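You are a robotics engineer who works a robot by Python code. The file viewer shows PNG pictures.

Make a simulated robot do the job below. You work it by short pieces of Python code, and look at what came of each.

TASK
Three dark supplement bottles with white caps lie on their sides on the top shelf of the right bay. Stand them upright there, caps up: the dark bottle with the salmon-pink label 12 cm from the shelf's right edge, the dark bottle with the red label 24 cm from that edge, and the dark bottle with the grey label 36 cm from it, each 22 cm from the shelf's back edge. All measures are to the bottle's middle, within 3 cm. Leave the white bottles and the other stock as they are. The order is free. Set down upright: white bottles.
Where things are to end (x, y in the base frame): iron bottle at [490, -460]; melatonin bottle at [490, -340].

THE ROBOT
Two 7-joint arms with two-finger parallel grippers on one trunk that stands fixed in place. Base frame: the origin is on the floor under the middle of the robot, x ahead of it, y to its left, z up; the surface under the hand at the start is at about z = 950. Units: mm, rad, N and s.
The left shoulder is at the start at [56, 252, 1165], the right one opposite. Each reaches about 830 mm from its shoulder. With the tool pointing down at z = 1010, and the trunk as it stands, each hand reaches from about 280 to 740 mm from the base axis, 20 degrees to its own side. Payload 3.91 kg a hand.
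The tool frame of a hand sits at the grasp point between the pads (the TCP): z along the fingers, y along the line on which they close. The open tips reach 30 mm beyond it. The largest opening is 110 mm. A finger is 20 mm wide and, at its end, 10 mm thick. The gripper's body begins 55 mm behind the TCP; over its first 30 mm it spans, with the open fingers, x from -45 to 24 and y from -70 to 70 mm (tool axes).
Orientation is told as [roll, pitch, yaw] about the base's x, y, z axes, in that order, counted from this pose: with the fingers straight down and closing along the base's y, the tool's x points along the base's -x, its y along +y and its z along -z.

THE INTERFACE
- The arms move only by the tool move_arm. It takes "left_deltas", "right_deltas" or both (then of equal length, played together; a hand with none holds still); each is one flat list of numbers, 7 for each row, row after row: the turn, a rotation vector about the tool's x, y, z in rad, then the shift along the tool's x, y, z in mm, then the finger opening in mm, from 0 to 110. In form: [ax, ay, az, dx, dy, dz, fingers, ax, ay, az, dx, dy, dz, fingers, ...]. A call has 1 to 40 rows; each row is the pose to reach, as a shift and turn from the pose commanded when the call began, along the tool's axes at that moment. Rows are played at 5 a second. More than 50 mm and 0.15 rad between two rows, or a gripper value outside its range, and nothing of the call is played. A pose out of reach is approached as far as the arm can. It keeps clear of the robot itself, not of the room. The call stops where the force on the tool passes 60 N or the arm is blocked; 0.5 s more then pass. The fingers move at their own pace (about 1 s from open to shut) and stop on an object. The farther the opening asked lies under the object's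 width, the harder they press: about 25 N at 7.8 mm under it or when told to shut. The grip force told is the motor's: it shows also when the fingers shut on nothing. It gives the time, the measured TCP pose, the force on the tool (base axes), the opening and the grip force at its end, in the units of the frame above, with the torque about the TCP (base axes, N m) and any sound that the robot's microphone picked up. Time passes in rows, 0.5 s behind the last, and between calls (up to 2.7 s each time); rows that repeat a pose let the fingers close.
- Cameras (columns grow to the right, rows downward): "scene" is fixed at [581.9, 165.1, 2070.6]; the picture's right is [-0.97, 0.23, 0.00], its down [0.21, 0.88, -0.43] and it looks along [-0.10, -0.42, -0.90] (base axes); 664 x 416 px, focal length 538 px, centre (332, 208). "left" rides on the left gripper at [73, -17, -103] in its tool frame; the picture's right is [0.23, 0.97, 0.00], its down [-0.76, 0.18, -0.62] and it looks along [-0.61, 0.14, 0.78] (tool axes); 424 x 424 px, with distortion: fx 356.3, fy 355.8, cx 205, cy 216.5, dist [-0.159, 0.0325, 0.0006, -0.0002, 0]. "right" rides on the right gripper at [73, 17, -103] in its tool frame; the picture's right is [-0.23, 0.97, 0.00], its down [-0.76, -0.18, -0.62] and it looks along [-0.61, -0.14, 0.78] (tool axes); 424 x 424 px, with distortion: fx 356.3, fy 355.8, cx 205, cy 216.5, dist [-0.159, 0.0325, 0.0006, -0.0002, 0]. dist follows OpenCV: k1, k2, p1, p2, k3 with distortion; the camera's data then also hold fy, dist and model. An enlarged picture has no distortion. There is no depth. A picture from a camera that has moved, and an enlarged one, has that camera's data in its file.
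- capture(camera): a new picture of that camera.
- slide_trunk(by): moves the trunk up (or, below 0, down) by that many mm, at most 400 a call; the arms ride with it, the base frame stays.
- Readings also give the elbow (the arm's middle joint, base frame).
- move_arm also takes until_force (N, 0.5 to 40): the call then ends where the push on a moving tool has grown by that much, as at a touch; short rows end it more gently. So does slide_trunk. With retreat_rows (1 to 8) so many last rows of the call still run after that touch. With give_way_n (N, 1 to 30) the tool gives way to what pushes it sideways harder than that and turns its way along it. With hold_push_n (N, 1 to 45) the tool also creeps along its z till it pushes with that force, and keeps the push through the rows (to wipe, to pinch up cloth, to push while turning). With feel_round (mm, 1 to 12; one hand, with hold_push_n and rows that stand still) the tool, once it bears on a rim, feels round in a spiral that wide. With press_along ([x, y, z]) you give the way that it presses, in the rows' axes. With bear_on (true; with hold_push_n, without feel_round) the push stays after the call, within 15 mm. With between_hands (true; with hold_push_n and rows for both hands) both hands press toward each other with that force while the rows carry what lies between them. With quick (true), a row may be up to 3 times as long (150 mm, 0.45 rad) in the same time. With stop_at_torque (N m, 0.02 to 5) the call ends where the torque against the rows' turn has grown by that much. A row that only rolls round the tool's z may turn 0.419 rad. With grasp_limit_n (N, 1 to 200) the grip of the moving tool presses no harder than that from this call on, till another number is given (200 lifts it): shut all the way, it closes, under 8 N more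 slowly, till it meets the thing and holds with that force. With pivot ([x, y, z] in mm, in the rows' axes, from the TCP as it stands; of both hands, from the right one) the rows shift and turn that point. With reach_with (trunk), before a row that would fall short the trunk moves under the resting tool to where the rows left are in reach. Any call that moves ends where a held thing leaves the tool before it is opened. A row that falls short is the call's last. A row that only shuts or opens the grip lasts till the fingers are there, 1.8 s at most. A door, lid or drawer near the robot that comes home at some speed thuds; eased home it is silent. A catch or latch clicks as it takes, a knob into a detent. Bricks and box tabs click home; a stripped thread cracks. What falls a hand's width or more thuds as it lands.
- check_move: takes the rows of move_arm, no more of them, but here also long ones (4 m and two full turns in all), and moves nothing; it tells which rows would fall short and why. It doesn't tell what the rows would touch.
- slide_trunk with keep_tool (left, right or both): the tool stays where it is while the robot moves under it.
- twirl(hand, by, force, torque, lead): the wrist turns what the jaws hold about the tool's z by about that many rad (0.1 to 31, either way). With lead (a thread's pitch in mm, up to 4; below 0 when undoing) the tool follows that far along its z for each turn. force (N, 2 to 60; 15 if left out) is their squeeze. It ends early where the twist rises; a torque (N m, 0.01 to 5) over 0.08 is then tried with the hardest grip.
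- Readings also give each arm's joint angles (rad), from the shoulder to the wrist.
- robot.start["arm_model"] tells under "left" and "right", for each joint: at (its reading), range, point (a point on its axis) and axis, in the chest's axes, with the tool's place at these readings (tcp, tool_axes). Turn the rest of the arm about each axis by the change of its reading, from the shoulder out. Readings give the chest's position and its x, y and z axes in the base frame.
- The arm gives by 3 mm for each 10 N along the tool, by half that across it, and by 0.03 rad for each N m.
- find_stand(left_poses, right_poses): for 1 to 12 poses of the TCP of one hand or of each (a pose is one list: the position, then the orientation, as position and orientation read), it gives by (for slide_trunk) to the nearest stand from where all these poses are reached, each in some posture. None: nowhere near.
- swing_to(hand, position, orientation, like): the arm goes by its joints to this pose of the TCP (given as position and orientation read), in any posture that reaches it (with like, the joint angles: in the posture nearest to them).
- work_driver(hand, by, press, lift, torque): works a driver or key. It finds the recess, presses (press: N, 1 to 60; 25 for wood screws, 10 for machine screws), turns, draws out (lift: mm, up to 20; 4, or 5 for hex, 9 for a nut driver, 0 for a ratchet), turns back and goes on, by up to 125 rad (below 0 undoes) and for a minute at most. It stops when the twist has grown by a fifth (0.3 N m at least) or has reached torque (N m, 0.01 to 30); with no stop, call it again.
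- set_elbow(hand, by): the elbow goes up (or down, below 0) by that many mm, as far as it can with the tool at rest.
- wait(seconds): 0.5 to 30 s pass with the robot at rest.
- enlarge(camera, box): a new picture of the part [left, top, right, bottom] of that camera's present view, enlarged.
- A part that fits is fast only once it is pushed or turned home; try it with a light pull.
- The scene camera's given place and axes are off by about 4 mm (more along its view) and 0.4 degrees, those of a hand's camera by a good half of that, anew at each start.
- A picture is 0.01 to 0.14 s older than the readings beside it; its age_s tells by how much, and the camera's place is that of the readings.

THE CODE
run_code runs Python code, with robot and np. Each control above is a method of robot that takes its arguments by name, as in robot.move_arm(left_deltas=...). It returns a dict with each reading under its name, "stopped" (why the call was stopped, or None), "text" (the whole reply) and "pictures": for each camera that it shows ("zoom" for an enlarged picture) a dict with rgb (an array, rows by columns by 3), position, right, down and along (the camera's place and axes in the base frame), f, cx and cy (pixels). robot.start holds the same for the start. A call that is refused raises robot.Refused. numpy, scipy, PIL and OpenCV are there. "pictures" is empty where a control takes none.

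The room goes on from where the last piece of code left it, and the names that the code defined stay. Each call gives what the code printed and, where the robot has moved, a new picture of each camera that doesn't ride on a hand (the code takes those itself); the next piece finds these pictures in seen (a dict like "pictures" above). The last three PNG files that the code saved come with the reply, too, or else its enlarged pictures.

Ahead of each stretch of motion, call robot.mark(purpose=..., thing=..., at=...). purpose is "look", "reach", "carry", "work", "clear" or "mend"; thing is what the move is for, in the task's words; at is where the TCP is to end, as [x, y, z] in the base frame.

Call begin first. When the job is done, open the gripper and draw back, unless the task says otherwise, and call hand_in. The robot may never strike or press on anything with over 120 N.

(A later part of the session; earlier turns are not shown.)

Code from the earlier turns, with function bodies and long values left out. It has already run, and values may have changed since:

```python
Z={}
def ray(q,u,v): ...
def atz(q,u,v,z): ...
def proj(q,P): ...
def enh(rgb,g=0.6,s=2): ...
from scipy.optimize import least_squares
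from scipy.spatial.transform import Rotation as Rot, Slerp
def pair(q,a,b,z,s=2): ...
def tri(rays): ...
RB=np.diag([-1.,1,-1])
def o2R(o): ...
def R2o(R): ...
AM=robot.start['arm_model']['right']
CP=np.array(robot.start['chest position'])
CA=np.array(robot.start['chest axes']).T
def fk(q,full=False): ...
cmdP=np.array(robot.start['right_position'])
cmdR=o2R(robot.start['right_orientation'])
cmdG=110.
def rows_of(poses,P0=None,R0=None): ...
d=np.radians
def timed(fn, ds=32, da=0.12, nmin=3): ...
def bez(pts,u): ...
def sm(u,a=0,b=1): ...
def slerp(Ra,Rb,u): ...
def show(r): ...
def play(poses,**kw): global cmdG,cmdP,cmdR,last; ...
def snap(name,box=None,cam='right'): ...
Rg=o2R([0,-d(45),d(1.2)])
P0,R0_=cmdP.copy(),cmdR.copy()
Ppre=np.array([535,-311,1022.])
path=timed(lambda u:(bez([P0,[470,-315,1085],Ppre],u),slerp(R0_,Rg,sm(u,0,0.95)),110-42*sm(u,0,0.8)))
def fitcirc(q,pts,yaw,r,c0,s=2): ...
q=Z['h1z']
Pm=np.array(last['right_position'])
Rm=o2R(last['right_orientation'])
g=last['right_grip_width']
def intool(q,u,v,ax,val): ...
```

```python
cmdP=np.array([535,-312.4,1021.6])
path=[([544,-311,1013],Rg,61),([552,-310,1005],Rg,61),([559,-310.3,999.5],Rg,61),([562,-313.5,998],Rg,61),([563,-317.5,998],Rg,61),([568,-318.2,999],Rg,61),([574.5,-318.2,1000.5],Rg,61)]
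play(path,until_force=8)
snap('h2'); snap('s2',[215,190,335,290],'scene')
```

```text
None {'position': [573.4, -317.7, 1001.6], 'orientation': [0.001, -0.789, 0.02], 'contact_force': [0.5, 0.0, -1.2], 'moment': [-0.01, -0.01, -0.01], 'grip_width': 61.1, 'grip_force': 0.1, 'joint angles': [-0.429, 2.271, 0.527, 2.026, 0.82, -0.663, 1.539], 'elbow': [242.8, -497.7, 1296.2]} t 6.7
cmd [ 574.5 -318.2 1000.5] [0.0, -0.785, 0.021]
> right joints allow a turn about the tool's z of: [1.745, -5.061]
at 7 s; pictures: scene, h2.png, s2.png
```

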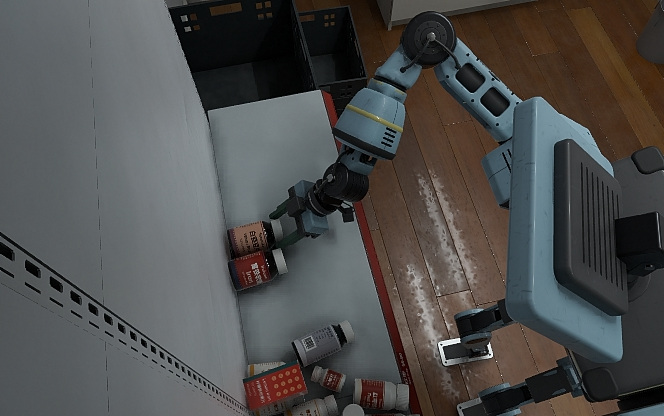

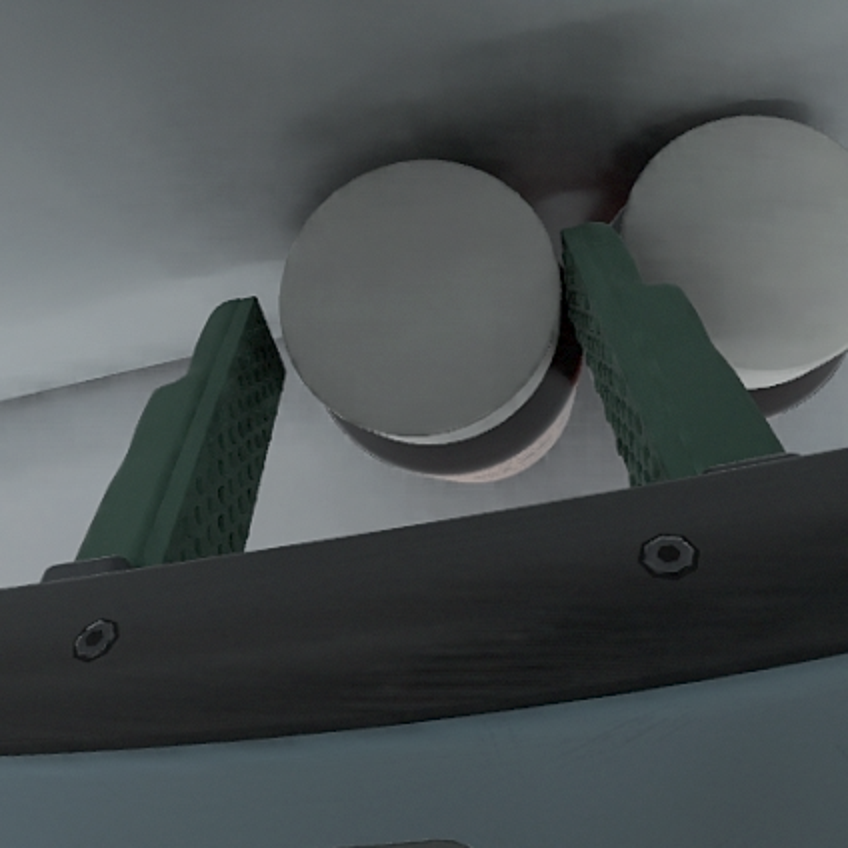

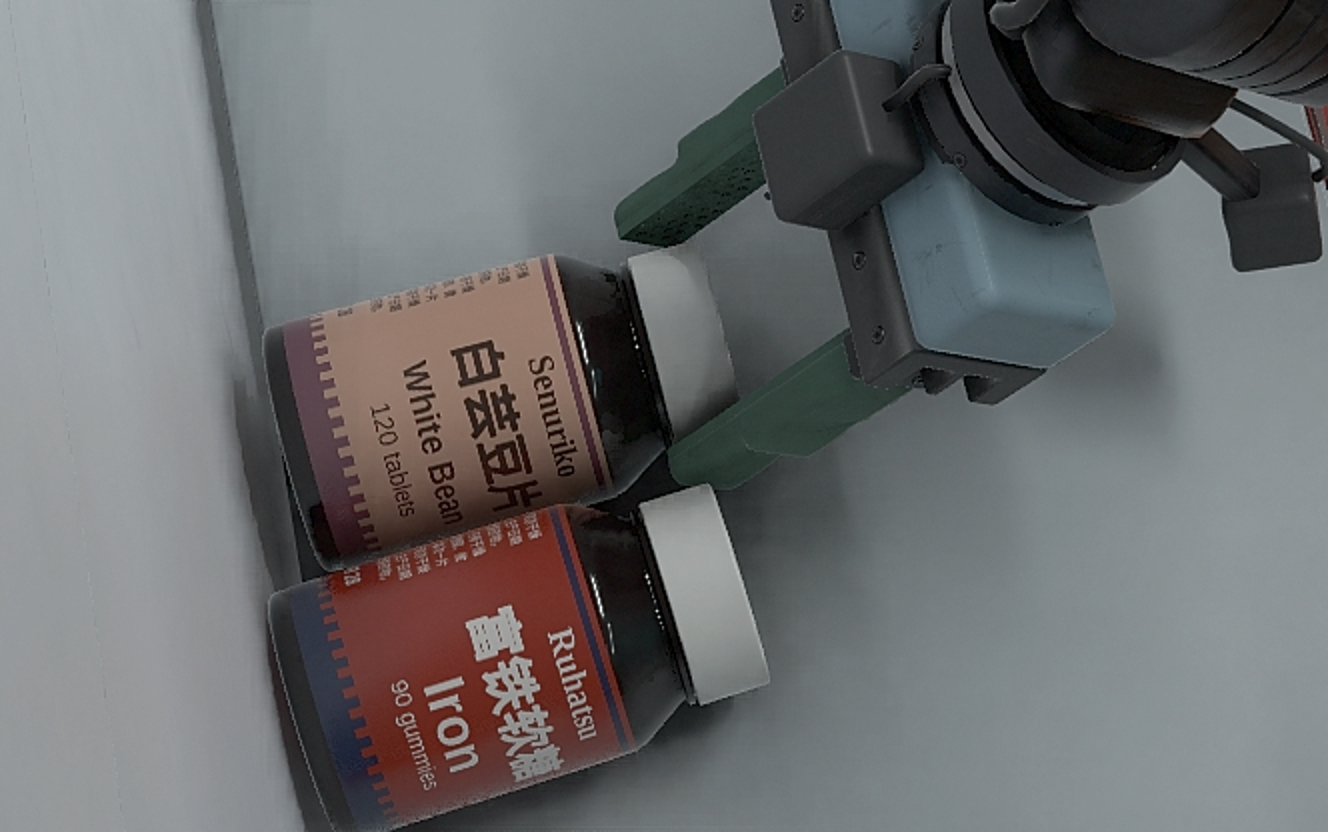

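```python
play([(cmdP,Rg,0)])
snap('h3')
C0=np.array([638.5,-316.5,983.]); cin=cmdR.T@(C0-cmdP)
def carry_fn(C0,cin,yaw0,al,C1,psi,ctrl):
    def fn(u):
        R=o2R([0,-al+d(90)*sm(u,0.03,0.92),yaw0+(psi-yaw0)*sm(u,0.1,0.95)])
        C=bez([C0]+ctrl+[C1],u)
        return (C-R@cin,R,0)
    return fn
fn=carry_fn(C0,cin,d(1.2),d(45),np.array([490,-580,1007.5+14]),d(70),[[615,-335,1075],[490,-560,1090]])
cp=timed(fn,ds=30,da=0.115)
ax_t=Rg.T@np.array([-np.cos(d(1.2)),-np.sin(d(1.2)),0])
for P,R,g in cp:
    C=P+R@cin;a=R@ax_t
    print(P,np.degrees(R2o(R)),'low',round(C[2]-57.5*abs(a[2])-33*np.sqrt(max(0,1-a[2]**2))-950,1),'xmax',round(C[0]+57.5*abs(a[0])+33*np.sqrt(1-a[0]**2)))
print(robot.check_move(right_deltas=rows_of(cp))['text'])
if last['right_grip_width']>45:
    robot.mark(purpose='carry',thing='dark bottle with the salmon-pink label',at=[float(x) for x in cp[-1][0]-[0,0,14]])
    play(cp[:3])
    snap('h4'); snap('s3',[215,170,335,290],'scene')
```

```text
None {'position': [573.5, -318.0, 1001.5], 'orientation': [0.001, -0.789, 0.02], 'contact_force': [0.4, -0.1, 0.5], 'mean force': [0.04, 0.2, -0.13], 'moment': [-0.02, 0.01, 0.0], 'grip_width': 53.0, 'grip_force': 25.4, 'joint angles': [-0.429, 2.271, 0.525, 2.026, 0.82, -0.663, 1.538], 'elbow': [242.8, -497.7, 1296.2]} t 7.7
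cmd [ 574.5 -318.2 1000.5] [0.0, -0.785, 0.021]
> right joints allow a turn about the tool's z of: [1.745, -5.061]
[ 571.9 -320.7 1009.3] [  0.  -45.    1.2] low 8.8 xmax 694
[ 565.9 -328.4 1025.6] [  0.  -43.7   1.2] low 22.4 xmax 688
[ 557.1 -344.8 1047.1] [  0.  -39.1   2.5] low 34.3 xmax 680
[ 550.2 -362.7 1063.8] [  0.  -33.5   5.5] low 40.2 xmax 672
[ 545.2 -379.2 1076.6] [  0.  -28.2   8.8] low 43.2 xmax 666
[ 541.3 -394.6 1087.2] [  0.  -23.   12.3] low 44.9 xmax 659
[ 538.4 -409.3 1096.2] [ -0.  -17.9  15.9] low 45.9 xmax 652
[ 536.2 -423.  1103.9] [  0.  -12.9  19.6] low 46.5 xmax 644
[ 534.4 -436.  1110.5] [ 0.  -7.9 23.4] low 46.9 xmax 636
[ 532.9 -448.2 1116.1] [ 0.  -2.9 27.3] low 47.2 xmax 627
[ 531.6 -459.6 1120.7] [ 0.   2.  31.1] low 47.4 xmax 618
[ 530.4 -470.3 1124.3] [ 0.   6.9 35.1] low 47.6 xmax 609
[ 529.  -480.3 1127. ] [ 0.  11.7 39. ] low 47.7 xmax 599
[ 527.3 -489.7 1128.7] [-0.  16.6 43. ] low 47.8 xmax 589
[ 525.2 -498.6 1129.4] [-0.  21.3 47.1] low 47.8 xmax 579
[ 522.6 -507.2 1129. ] [ 0.  26.1 51.1] low 47.7 xmax 569
[ 519.3 -515.8 1127.3] [-0.  30.8 55.3] low 47.1 xmax 559
[ 515.  -524.5 1124.1] [-0.  35.5 59.5] low 45.9 xmax 549
[ 509.7 -534.3 1118.7] [-0.  40.  63.8] low 43.2 xmax 539
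[ 502.1 -547.8 1107.9] [ 0.  44.3 68.4] low 35.7 xmax 529
[ 497.  -559.8 1094.2] [ 0. 45. 70.] low 22.6 xmax 524
[ 496.3 -563.7 1085.5] [ 0. 45. 70.] low 14.0 xmax 523
every row is in reach
None {'position': [555.8, -346.4, 1047.0], 'orientation': [-0.005, -0.681, 0.048], 'contact_force': [0.0, 0.6, -1.1], 'moment': [-0.04, 0.12, -0.01], 'grip_width': 53.3, 'grip_force': 24.8, 'joint angles': [-0.169, 2.285, 0.363, 2.012, 1.286, -0.59, 1.133], 'elbow': [205.8, -495.5, 1336.4]} t 8.9
cmd [ 557.1 -344.8 1047.1] [0.0, -0.682, 0.044]
> right joints allow a turn about the tool's z of: [1.92, -4.363]
at 9 s; pictures: scene, h3.png, h4.png, s3.png
```

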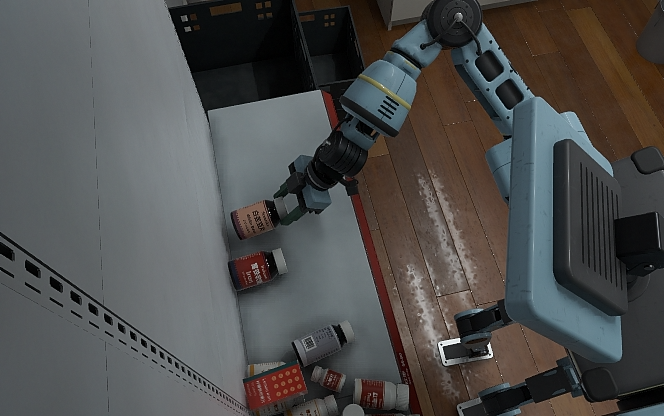

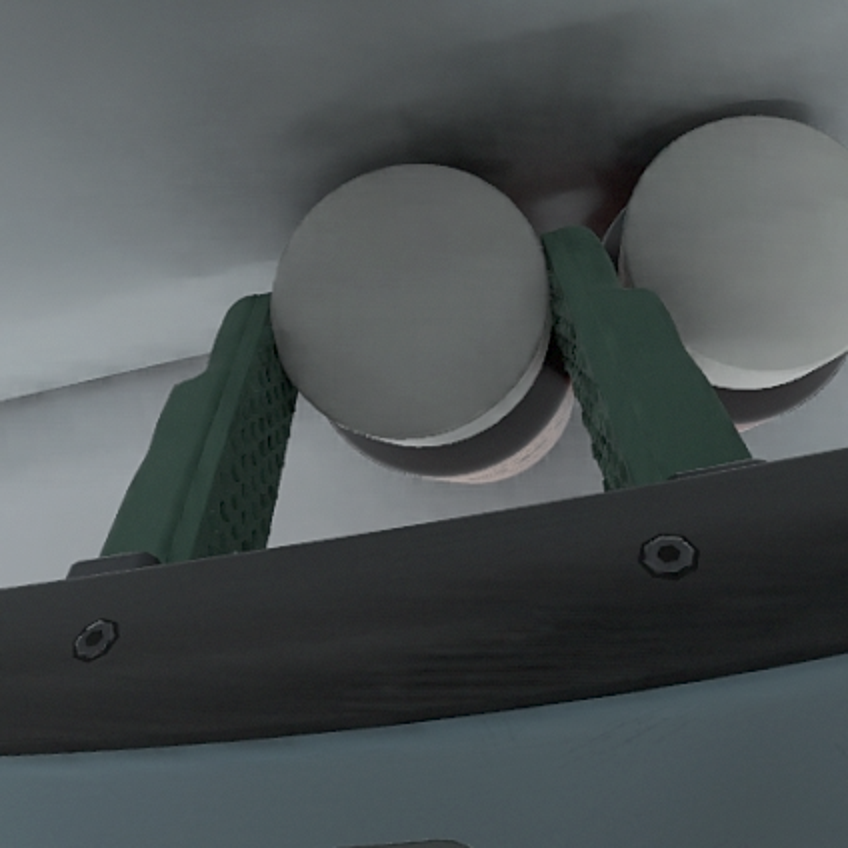

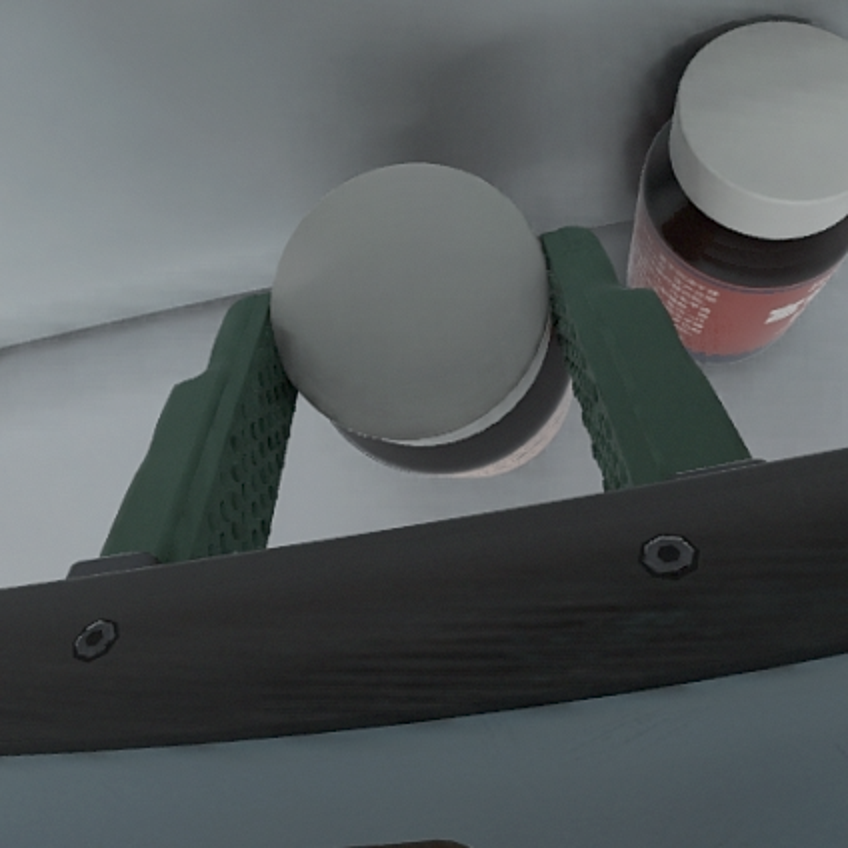

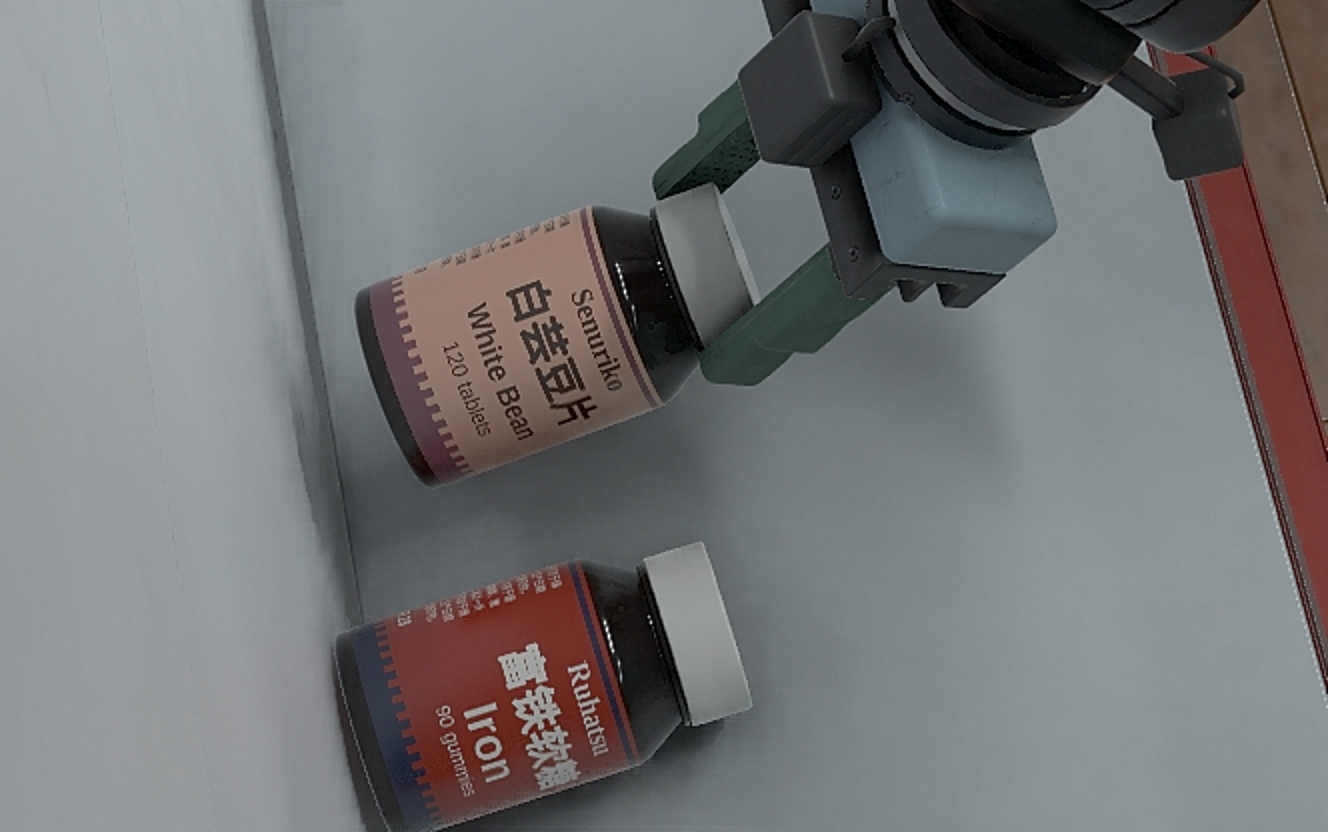

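```python
def fitbottle(q,rings,c0,a0,s=2):
    # rings: (dist from cap face, radius, pts); a points from cap to base
    a0=np.array(a0,float);a0/=np.linalg.norm(a0)
    e1=np.cross(a0,[0.3,0.9,0.2]);e1/=np.linalg.norm(e1);e2=np.cross(a0,e1)
    RS=[(h,r,[ray(q,(u-.5)/s,(v-.5)/s) for u,v in pts]) for h,r,pts in rings]
    def A(x): a=a0+x[3]*e1+x[4]*e2; return a/np.linalg.norm(a)
    def f(x):
        a=A(x);out=[]
        for h,r,rs in RS:
            c=x[:3]+h*a
            out+=[np.linalg.norm(o+dd*((c-o)@a)/(dd@a)-c)-r for o,dd in rs]
        return out
    z=least_squares(f,np.r_[c0,0,0]); return z.x[:3],A(z.x),np.round(z.fun,1)
Pm=np.array(last['right_position']);Rm=o2R(last['right_orientation'])
c,a,res=fitbottle(Z['h4'],[(0,27,[(272,300),(412,162),(549,290),(405,440),(312,205),(510,203),(330,418)]),(38,33,[(432,474),(380,463),(345,437),(520,445),(565,375)]),(111,33,[(490,476),(530,461),(560,428)])],[570,-345,1030],[1,0,-.1])
print(c,np.degrees([np.arctan2(a[1],a[0]),np.arcsin(a[2])]),res)
p1=pair(Z['s3'],(594,206),(665,404),1024);p2=pair(Z['s3'],(358,294),(432,487),1014);print(p1,p2,np.degrees(np.arctan2(*(p2[0]-p1[0])[[1,0]])))
print('red',pair(Z['s3'],(703,542),(752,708),983),pair(Z['s3'],(578,561),(639,766),983))
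```

```text
[ 558.9 -345.5 1025.4] [ 5.5 -6.8] [-0.5  0.2  0.5  0.4  0.3 -0.1 -0.1 -0.   0.3 -0.  -0.1 -1.  -0.3  0.2
  0.3]
(array([ 599.2, -343.4, 1024. ]), np.float64(65.08537057674617)) (array([ 675.2, -336.1, 1014. ]), np.float64(63.861149359899315)) 5.51527303508966
red (array([ 590. , -248.9,  983. ]), np.float64(53.36105889526595)) (array([ 628.1, -245. ,  983. ]), np.float64(65.61871648841128))
at 9 s; pictures: none, as the robot has not moved
```

```python
a=np.array([np.cos(d(7.1))*np.cos(d(5.5)),np.cos(d(7.1))*np.sin(d(5.5)),-np.sin(d(7.1))])
a_t=Rm.T@a; cin2=Rm.T@(np.array([562,-345.3,1028.5])+57.5*a-Pm); print(cin,cin2)
def upright(Rnom,a_t):
    w=Rnom@a_t; k=np.cross(w,[0,0,-1.]); n=np.linalg.norm(k)
    return Rnom if n<1e-9 else Rot.from_rotvec(k/n*np.arcsin(n)).as_matrix()@Rnom
Rend=upright(cp[-1][1],a_t); Pend=np.array([490,-580,1007.5+10])-Rend@cin2
print(Pend,np.degrees(R2o(Rend)))
dR=Rot.from_matrix(cp[-1][1].T@Rend).as_rotvec(); dP=Pend-cp[-1][0]
rest=cp[3:]
path=[(P+dP*(i+1)/len(rest),R@Rot.from_rotvec(dR*(i+1)/len(rest)).as_matrix(),0) for i,(P,R,g) in enumerate(rest)]
play(path)
snap('h5'); snap('s4',[240,50,380,190],'scene')
```

```text
[-32.9   0.4  57.6] [-33.    3.8  59.7]
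[ 496.5 -563.6 1083.5] [-4.1 43.8 67.2]
None {'position': [494.9, -562.9, 1084.3], 'orientation': [-0.074, 0.765, 1.17], 'contact_force': [0.5, -0.2, -2.6], 'moment': [0.0, 0.0, 0.0], 'grip_width': 53.3, 'grip_force': 23.9, 'joint angles': [-0.34, 2.363, 0.393, 1.471, 1.573, -1.607, -0.857], 'elbow': [242.3, -475.4, 1322.3]} t 13.1
cmd [ 496.5 -563.6 1083.5] [-0.071, 0.765, 1.172]
> right joints allow a turn about the tool's z of: [3.84, -2.094]
at 13 s; pictures: scene, h5.png, s4.png
```

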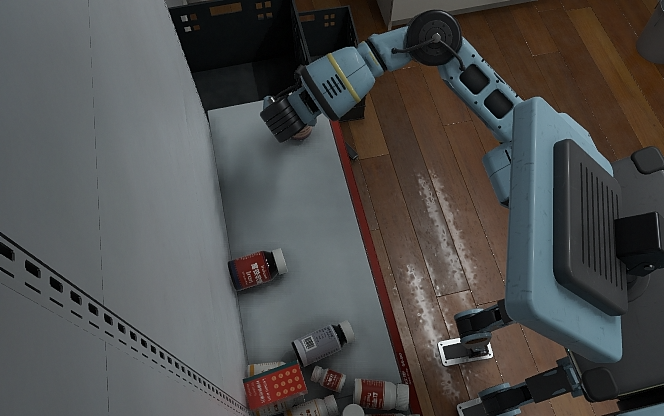

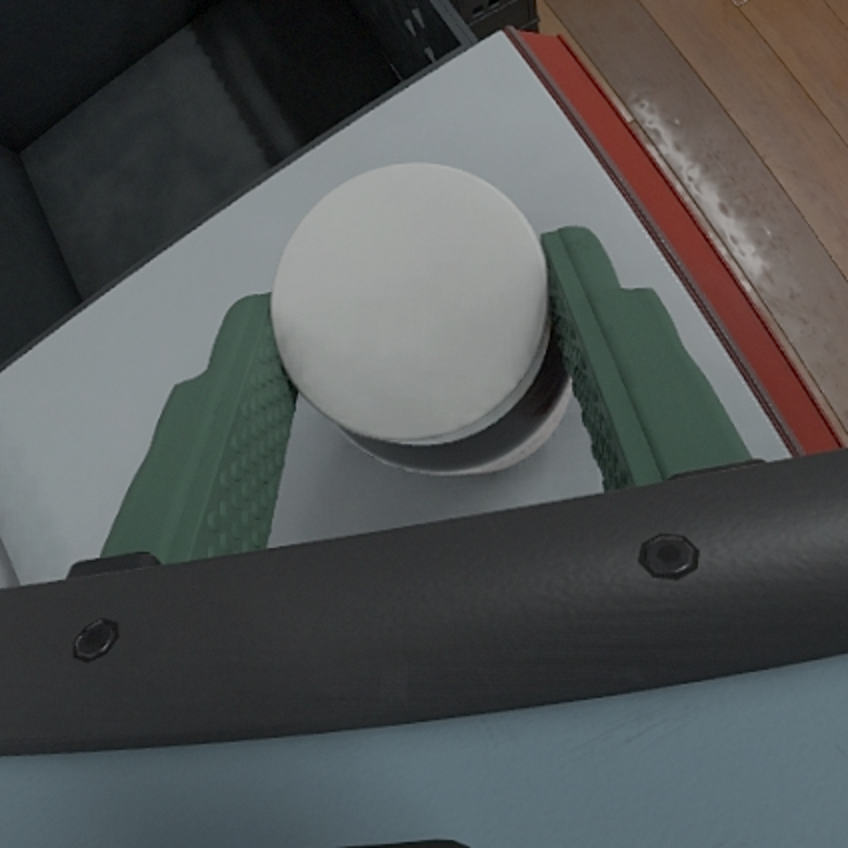

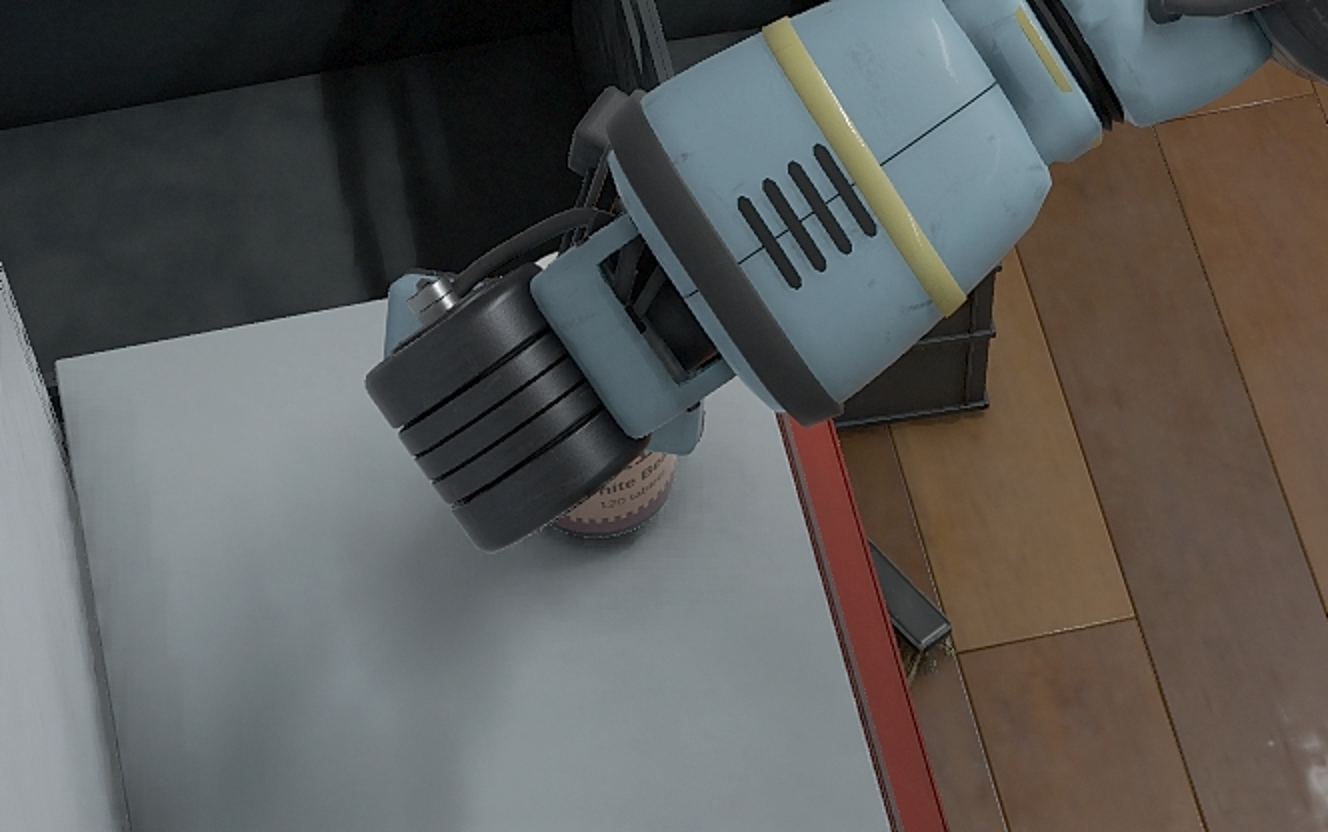

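```python
print('edge',[atz(Z['h5'],u/2,v/2,950) for u,v in [(503,30),(280,170),(0,372)]])
path=[(cmdP-[0,0,h],cmdR,0) for h in [4,7,9,10.5,12,13.5,15,16.5,18]]
play(path,until_force=3.5)
snap('h6')
```

```text
edge [array([ 406.1, -702.4,  950. ]), array([ 512.1, -703.1,  950. ]), array([ 669.9, -702.7,  950. ])]
t: 15.0
left_position: [420.1, 344.0, 1250.3]
left_orientation: [0.0, -0.002, 0.0]
left_contact_force: [0.0, 0.3, 0.3]
left_moment: [-0.02, 0.01, 0.01]
left_grip_width: 109.9
left_grip_force: 0.1
left_joint angles: [0.106, 2.304, 0.691, 1.716, -0.843, 1.693, -2.58]
left_elbow: [151.3, 486.3, 1381.1]
right_position: [496.0, -563.1, 1074.2]
right_orientation: [-0.074, 0.763, 1.17]
right_contact_force: [-0.5, -0.3, 0.0]
right_moment: [0.01, -0.03, -0.05]
right_grip_width: 53.3
right_grip_force: 24.5
right_joint angles: [-0.363, 2.363, 0.393, 1.473, 1.567, -1.592, -0.84]
right_elbow: [248.4, -475.0, 1317.1]
right joints allow a turn about the tool's z of: [3.84, -2.094]
trunk travel left (down, up): [-426.0, 88.0]
chest position: [38.4, 0.2, 1172.8]
chest axes: [[0.9139, 0.0, -0.406], [0.0, 1.0, 0.0], [0.406, 0.0, 0.9139]]
stopped in row 7 (right hand): the force on the tool changed by as much as was asked; the commanded pose now lies on the row's line, as far along as the tool got
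stopped in row 7 (right hand): the force on the tool changed by as much as was asked; the commanded pose now lies on the row's line, as far along as the tool got {'position': [496.0, -563.1, 1074.2], 'orientation': [-0.074, 0.763, 1.17], 'contact_force': [-0.5, -0.3, 0.0], 'moment': [0.01, -0.03, -0.05], 'grip_width': 53.3, 'grip_force': 24.5, 'joint angles': [-0.363, 2.363, 0.393, 1.473, 1.567, -1.592, -0.84], 'elbow': [248.4, -475.0, 1317.1]} t 15.0
cmd [ 496.  -563.1 1074.2] [-0.074, 0.763, 1.17]
> right joints allow a turn about the tool's z of: [3.84, -2.094]
> stopped in row 7 (right hand): the force on the tool changed by as much as was asked; the commanded pose now lies on the row's line, as far along as the tool got
at 15 s; pictures: scene, h6.png
```

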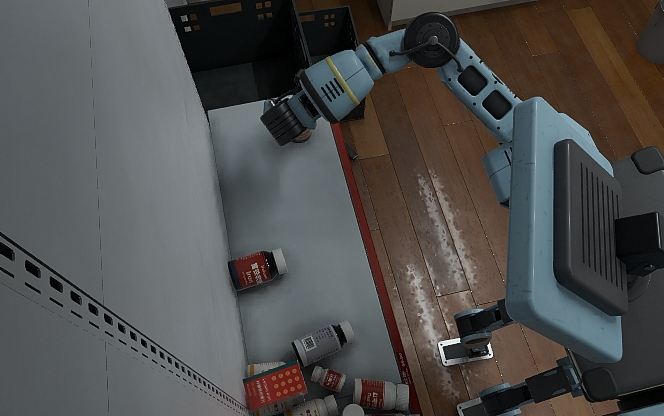

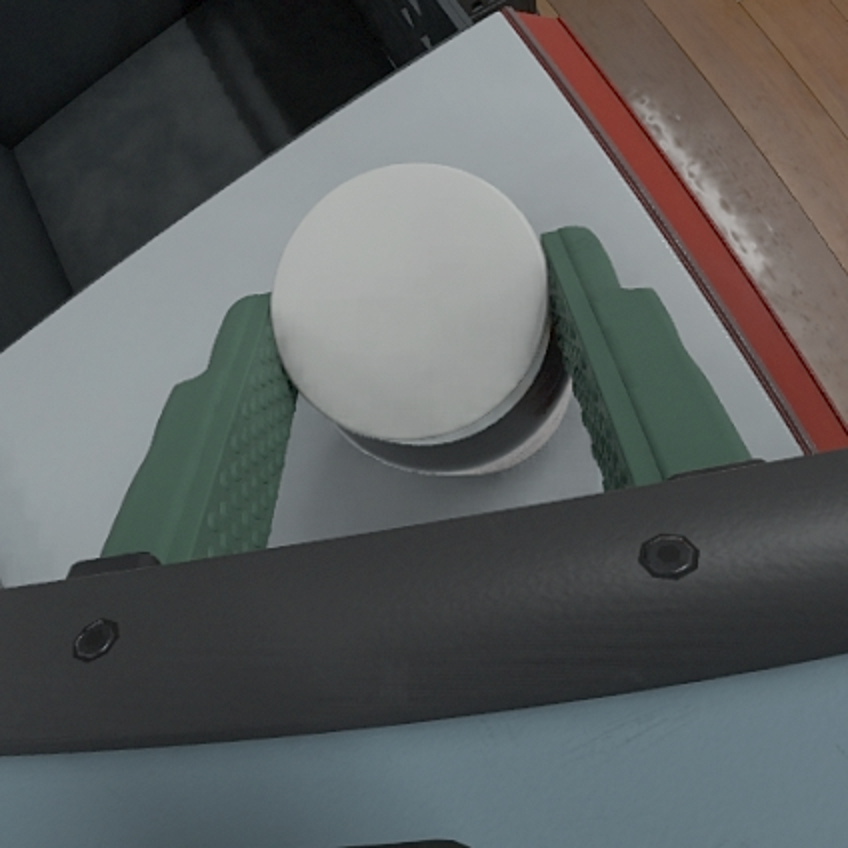

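```python
def play(poses,**kw):
    global cmdP,cmdR,cmdG,last
    r=robot.move_arm(right_deltas=rows_of(poses),**kw); last=r
    if r['stopped'] is None: cmdP,cmdR,cmdG=np.array(poses[-1][0],float),poses[-1][1],poses[-1][2]
    else: cmdP,cmdR=np.array(r['right_position']),o2R(r['right_orientation'])
    show(r); print('cmd',cmdP,np.round(R2o(cmdR),3).tolist())
    for l in r['text'].split('\n'):
        if not l.startswith(('left_','right','t:','chest','trunk')): print('>',l)
    return r
cmdP=np.array([496.5,-563.6,1073.5]);cmdR=Rend
Rg2=o2R([0,-d(45),d(5.5)]); G2=np.array([642.3,-241.6,983.]); T2=G2-15*Rg2[:,2]; Pre2=T2-60*Rg2[:,2]
P0,R0_=cmdP.copy(),cmdR.copy()
path=timed(lambda u:(bez([P0,P0-95*R0_[:,2],Pre2-80*Rg2[:,2],Pre2],u),slerp(R0_,Rg2,sm(u,0.08,0.97)),86),ds=36,da=0.135)
for P,R,g in path: print(P,np.degrees(R2o(R)),'cam',P+R@[73,17,-103])
print(robot.check_move(right_deltas=rows_of(path))['text'])
robot.mark(purpose='clear',thing='dark bottle with the salmon-pink label',at=[float(x) for x in cmdP])
play([(cmdP,cmdR,86)])
snap('h7')
robot.mark(purpose='reach',thing='dark bottle with the red label',at=[float(x) for x in T2])
play(path)
snap('h8');snap('s5',[205,205,335,305],'scene')
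```

```text
[ 498.7 -555.4 1081. ] [-4.1 43.8 67.2] cam [ 483.2 -529.8 1204.8]
[ 502.9 -536.2 1092.1] [-4.3 43.5 66.8] cam [ 486.9 -511.  1215.9]
[ 508.6 -504.4 1101.8] [-7.  39.2 62.5] cam [ 485.6 -484.9 1225.6]
[ 512.9 -477.7 1105.6] [-9.9 33.2 57.5] cam [ 480.1 -465.3 1228. ]
[ 516.6 -455.2 1106.7] [-11.9  26.9  53.1] cam [ 473.7 -449.2 1226.5]
[ 519.9 -434.7 1106.5] [-13.4  20.6  49.1] cam [ 466.9 -434.3 1222.4]
[ 523.2 -415.5 1105.4] [-14.3  14.2  45.4] cam [ 460.2 -419.8 1216. ]
[ 526.5 -397.1 1103.5] [-14.8   7.8  42. ] cam [ 453.7 -405.  1207.7]
[ 529.9 -379.3 1101. ] [-14.9   1.3  38.6] cam [ 447.8 -389.9 1197.7]
[ 533.5 -362.  1097.8] [-14.7  -5.1  35.2] cam [ 442.6 -374.1 1186.2]
[ 537.4 -345.  1094. ] [-14.  -11.6  31.7] cam [ 438.4 -357.5 1173.2]
[ 541.6 -328.3 1089.5] [-12.9 -18.   28.1] cam [ 435.4 -340.  1158.9]
[ 546.3 -311.7 1084.2] [-11.4 -24.3  24.1] cam [ 433.9 -321.5 1143.2]
[ 551.9 -295.1 1077.8] [ -9.2 -30.4  19.7] cam [ 434.2 -302.  1126.2]
[ 558.8 -278.3 1069.7] [ -6.3 -36.4  14.8] cam [ 437.1 -281.2 1107.2]
[ 569.2 -260.5 1057.8] [ -2.5 -42.2   8.9] cam [ 444.7 -258.4 1084.5]
[ 581.8 -249.  1043.9] [ -0.1 -44.9   5.6] cam [ 456.3 -244.1 1065.3]
[ 589.5 -246.7 1036. ] [ -0.  -45.    5.5] cam [ 464.  -241.7 1057.2]
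every row is in reach
None {'position': [494.9, -564.1, 1073.6], 'orientation': [-0.074, 0.763, 1.17], 'contact_force': [-0.8, -0.7, -0.5], 'mean force': [0.36, 0.22, -0.61], 'moment': [0.02, 0.0, 0.03], 'grip_width': 86.0, 'grip_force': 0.1, 'joint angles': [-0.361, 2.361, 0.393, 1.471, 1.567, -1.59, -0.841], 'elbow': [247.9, -475.9, 1322.1]} t 15.5
cmd [ 496.5 -563.6 1073.5] [-0.071, 0.765, 1.172]
None {'position': [589.1, -248.5, 1034.9], 'orientation': [0.001, -0.791, 0.1], 'contact_force': [0.9, 0.1, 0.1], 'moment': [-0.02, 0.02, 0.02], 'grip_width': 86.0, 'grip_force': 0.1, 'joint angles': [-0.553, 2.33, 0.815, 1.993, 0.974, -0.792, 1.388], 'elbow': [269.0, -478.2, 1284.0]} t 19.5
cmd [ 589.5 -246.7 1036. ] [-0.0, -0.785, 0.096]
at 19 s; pictures: scene, h7.png, h8.png, s5.png
```

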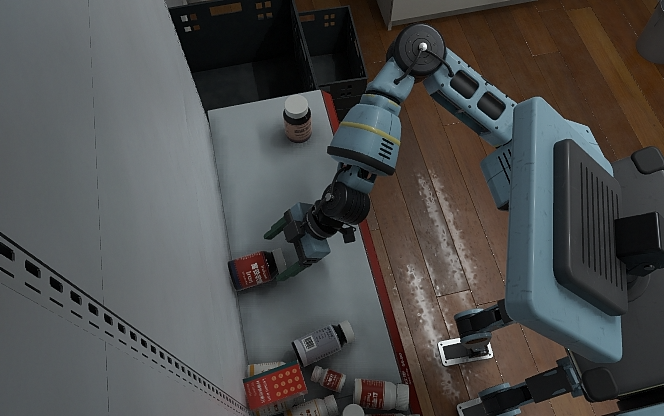

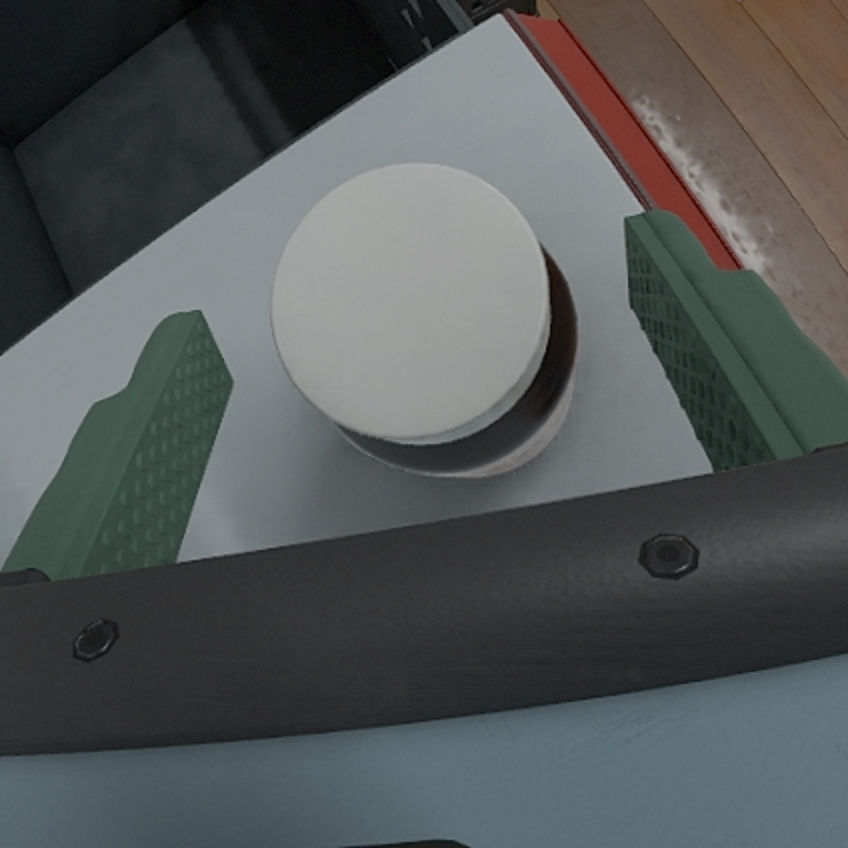

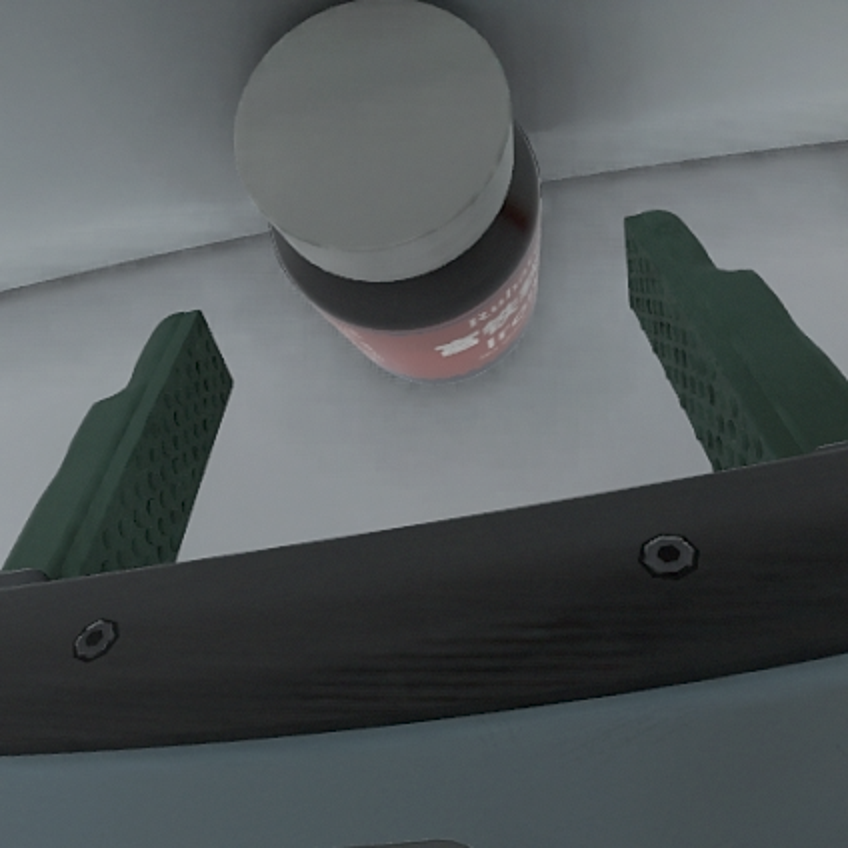

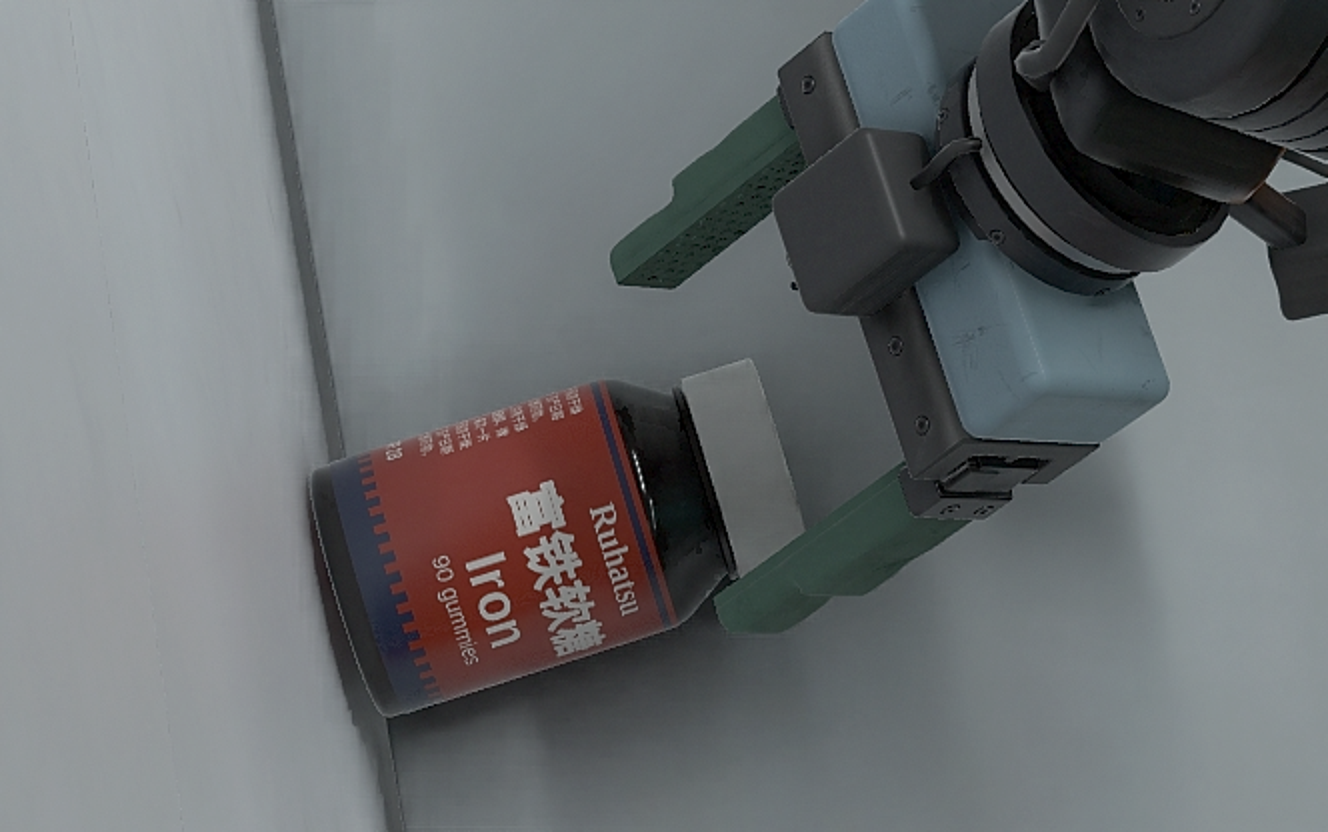

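```python
cmdP=np.array([589.3,-247.8,1035.3])
P0=cmdP.copy()
path=timed(lambda u:(P0+(T2-P0)*u,Rg2,86),ds=20)
play(path)
assert last['stopped'] is None and np.linalg.norm(last['right_contact_force'])<5
play([(cmdP,Rg2,0)])
snap('h9')
dirr=np.array([np.cos(d(5.5)),np.sin(d(5.5)),0])
C0=G2+5.5*dirr; cin=Rg2.T@(C0-cmdP); a_t=Rg2.T@dirr
fn=carry_fn(C0,cin,d(5.5),d(45),np.array([490,-460,1007.5+10]),d(75),[[622,-258,1065],[490,-440,1080]])
cp=timed(fn,ds=30,da=0.125)
for P,R,g in cp:
    C=P+R@cin;a=R@a_t
    print(P,np.degrees(R2o(R)),'low',round(C[2]-57.5*abs(a[2])-33*np.sqrt(max(0,1-a[2]**2))-950,1),'xmax',round(C[0]+57.5*abs(a[0])+33*np.sqrt(1-a[0]**2)),'ymin',round(C[1]-57.5*abs(a[1])-33*np.sqrt(1-a[1]**2)))
t=robot.check_move(right_deltas=rows_of(cp))['text'];print(t)
if last['right_grip_width']>58 and 'every row' in t:
    robot.mark(purpose='carry',thing='dark bottle with the red label',at=[float(x) for x in cp[-1][0]-[0,0,10]])
    play(cp)
    snap('h10')
```

```text
None {'position': [633.3, -241.7, 994.7], 'orientation': [-0.001, -0.787, 0.099], 'contact_force': [0.0, 0.5, -0.7], 'moment': [-0.01, 0.03, -0.03], 'grip_width': 86.0, 'grip_force': 0.0, 'joint angles': [-0.695, 2.431, 0.822, 1.805, 0.927, -0.698, 1.405], 'elbow': [302.9, -454.3, 1263.3]} t 20.8
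cmd [ 631.7 -242.6  993.6] [0.0, -0.785, 0.096]
None {'position': [633.3, -241.6, 994.9], 'orientation': [0.001, -0.786, 0.097], 'contact_force': [-0.9, -0.1, 0.3], 'mean force': [0.03, 0.15, -0.07], 'moment': [0.01, -0.01, 0.02], 'grip_width': 65.0, 'grip_force': 24.8, 'joint angles': [-0.695, 2.431, 0.822, 1.805, 0.927, -0.698, 1.405], 'elbow': [304.5, -453.0, 1262.2]} t 21.9
cmd [ 631.7 -242.6  993.6] [0.0, -0.785, 0.096]
[ 628.5 -245.1 1002.4] [ -0.  -45.    5.5] low 8.7 xmax 705 ymin -282
[ 620.5 -253.2 1018. ] [ -0.  -43.1   5.5] low 22.0 xmax 697 ymin -290
[ 608.4 -268.9 1035.6] [  0.  -37.1   7.8] low 32.3 xmax 686 ymin -307
[ 599.2 -282.5 1046.1] [  0.  -31.1  11.3] low 36.1 xmax 677 ymin -323
[ 591.3 -294.8 1053.7] [  0.  -25.3  15.1] low 37.9 xmax 669 ymin -338
[ 584.2 -306.4 1059.6] [  0.  -19.6  19.1] low 38.7 xmax 660 ymin -352
[ 577.6 -317.5 1064.3] [ -0.  -14.   23.3] low 39.1 xmax 651 ymin -365
[ 571.2 -328.1 1068.1] [ 0.  -8.5 27.5] low 39.3 xmax 641 ymin -377
[ 564.9 -338.4 1071. ] [ 0.  -3.1 31.7] low 39.3 xmax 631 ymin -389
[ 558.7 -348.4 1073.1] [ 0.   2.4 36. ] low 39.4 xmax 620 ymin -400
[ 552.5 -358.2 1074.5] [ 0.   7.8 40.4] low 39.5 xmax 609 ymin -410
[ 546.2 -367.8 1075.2] [ 0.  13.1 44.8] low 39.7 xmax 598 ymin -420
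[ 539.7 -377.3 1075.1] [ 0.  18.4 49.3] low 39.8 xmax 587 ymin -430
[ 532.9 -387.  1074.3] [-0.  23.7 53.8] low 39.8 xmax 575 ymin -439
[ 525.8 -396.9 1072.5] [ 0.  28.9 58.4] low 39.6 xmax 564 ymin -447
[ 518.2 -407.2 1069.5] [ 0.  34.  63.1] low 38.9 xmax 553 ymin -456
[ 509.9 -418.7 1064.7] [ 0.  39.1 67.8] low 36.9 xmax 542 ymin -465
[ 500.1 -433.3 1055.5] [ 0.  43.9 72.9] low 31.0 xmax 530 ymin -477
[ 493.7 -445.7 1042.3] [ 0. 45. 75.] low 18.7 xmax 524 ymin -489
[ 492.7 -449.8 1033.6] [ 0. 45. 75.] low 10.0 xmax 523 ymin -493
every row is in reach
None {'position': [491.7, -449.8, 1034.3], 'orientation': [-0.006, 0.785, 1.306], 'contact_force': [0.4, 0.4, -2.3], 'moment': [0.03, -0.01, -0.01], 'grip_width': 65.0, 'grip_force': 24.9, 'joint angles': [-0.518, 2.429, 0.62, 1.67, 1.566, -1.709, -0.611], 'elbow': [283.0, -454.8, 1299.7]} t 26.5
cmd [ 492.7 -449.8 1033.6] [0.0, 0.785, 1.309]
at 27 s; pictures: scene, h9.png, h10.png
```

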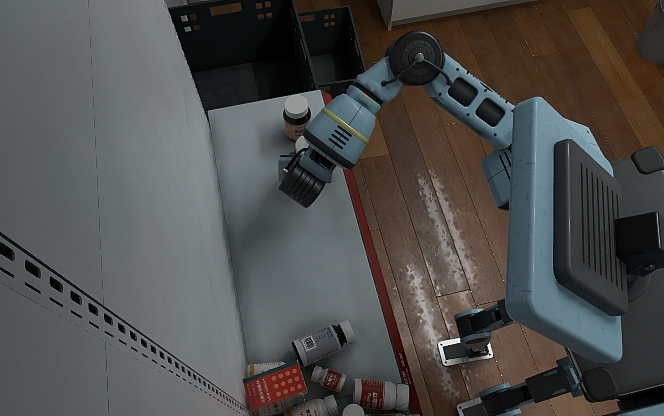

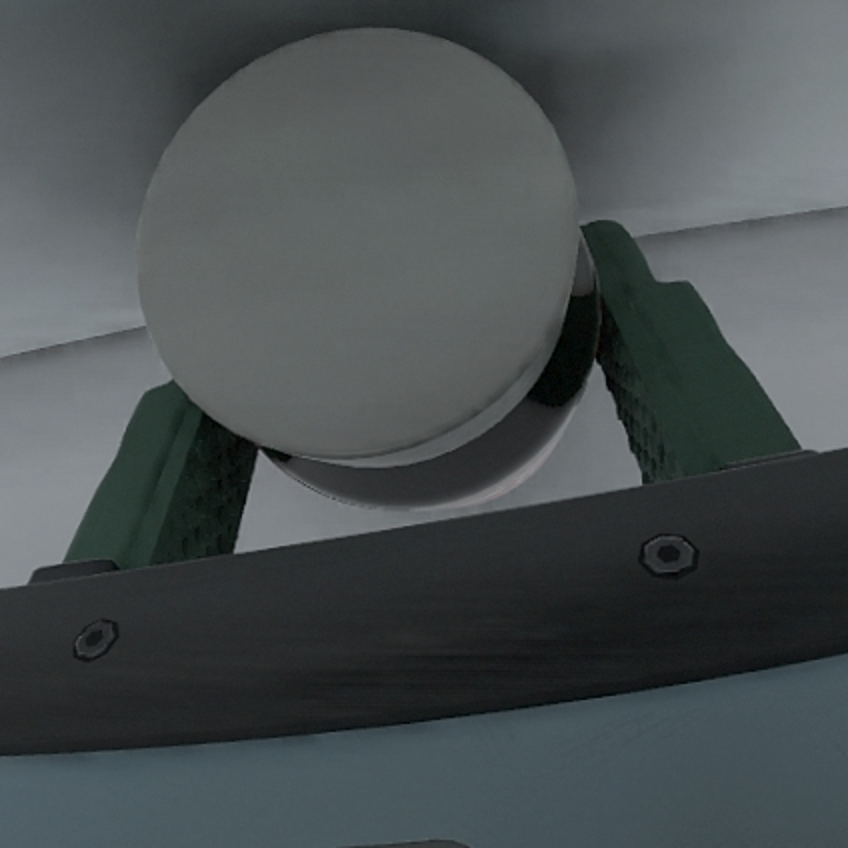

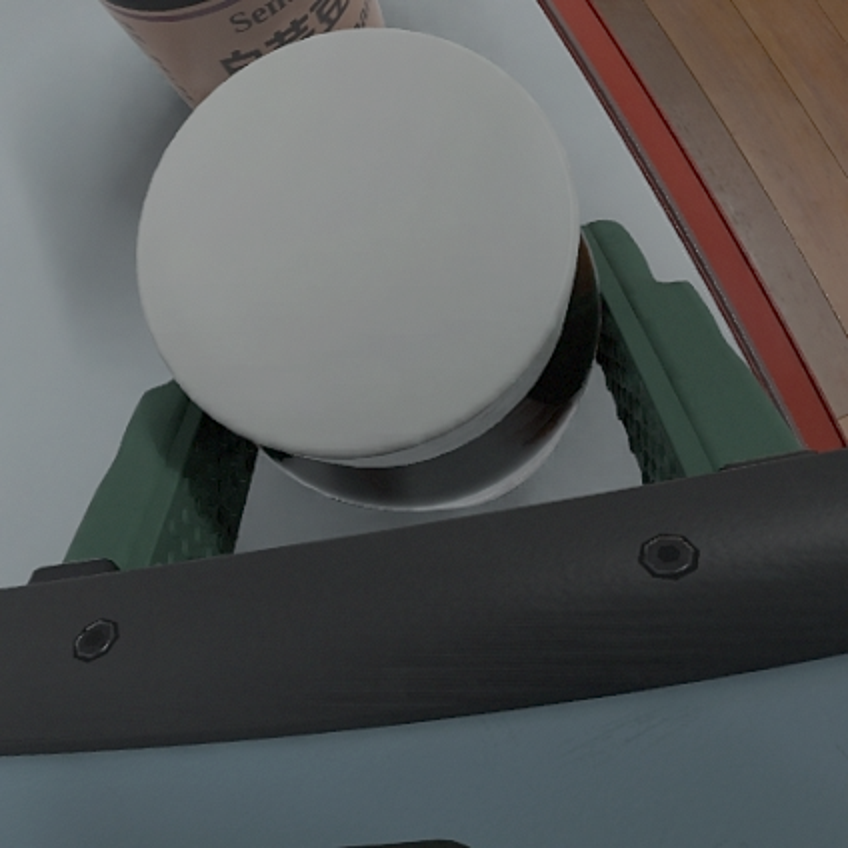

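```python
Pk,Rk=cmdP.copy(),cmdR.copy()
path=[(cmdP-[0,0,h],cmdR,0) for h in [4,7.5,10,11.5,13,14.5,16,17.5,19]]
play(path,until_force=3.5)
cmdP=np.array([Pk[0],Pk[1],cmdP[2]]);cmdR=Rk
snap('h11');snap('s6',[240,300,430,416],'scene')
print('folic',[atz(Z['b'],u,v,966) for u,v in [(296,267),(345,279),(411,303)]],'red date',[atz(Z['b'],u,v,977) for u,v in [(445,317),(560,324),(648,338)]],'box',atz(Z['b'],228,246,1000))
```

```text
stopped in row 6 (right hand): the force on the tool changed by as much as was asked; the commanded pose now lies on the row's line, as far along as the tool got {'position': [493.2, -449.3, 1022.6], 'orientation': [-0.001, 0.784, 1.31], 'contact_force': [1.0, 0.0, 0.4], 'moment': [0.04, 0.02, 0.01], 'grip_width': 65.0, 'grip_force': 25.2, 'joint angles': [-0.543, 2.435, 0.616, 1.667, 1.562, -1.691, -0.597], 'elbow': [285.9, -456.8, 1298.2]} t 28.3
cmd [ 493.2 -449.3 1022.6] [-0.001, 0.784, 1.31]
> stopped in row 6 (right hand): the force on the tool changed by as much as was asked; the commanded pose now lies on the row's line, as far along as the tool got
folic [array([571.9, -21.7, 966. ]), array([548.1,  -9.8, 966. ]), array([517.2,  10. , 966. ])] red date [array([502.4,  22.3, 977. ]), array([445.5,  39.3, 977. ]), array([403.2,  56.3, 977. ])] box [ 604.   -34.2 1000. ]
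at 28 s; pictures: scene, h11.png, s6.png
```

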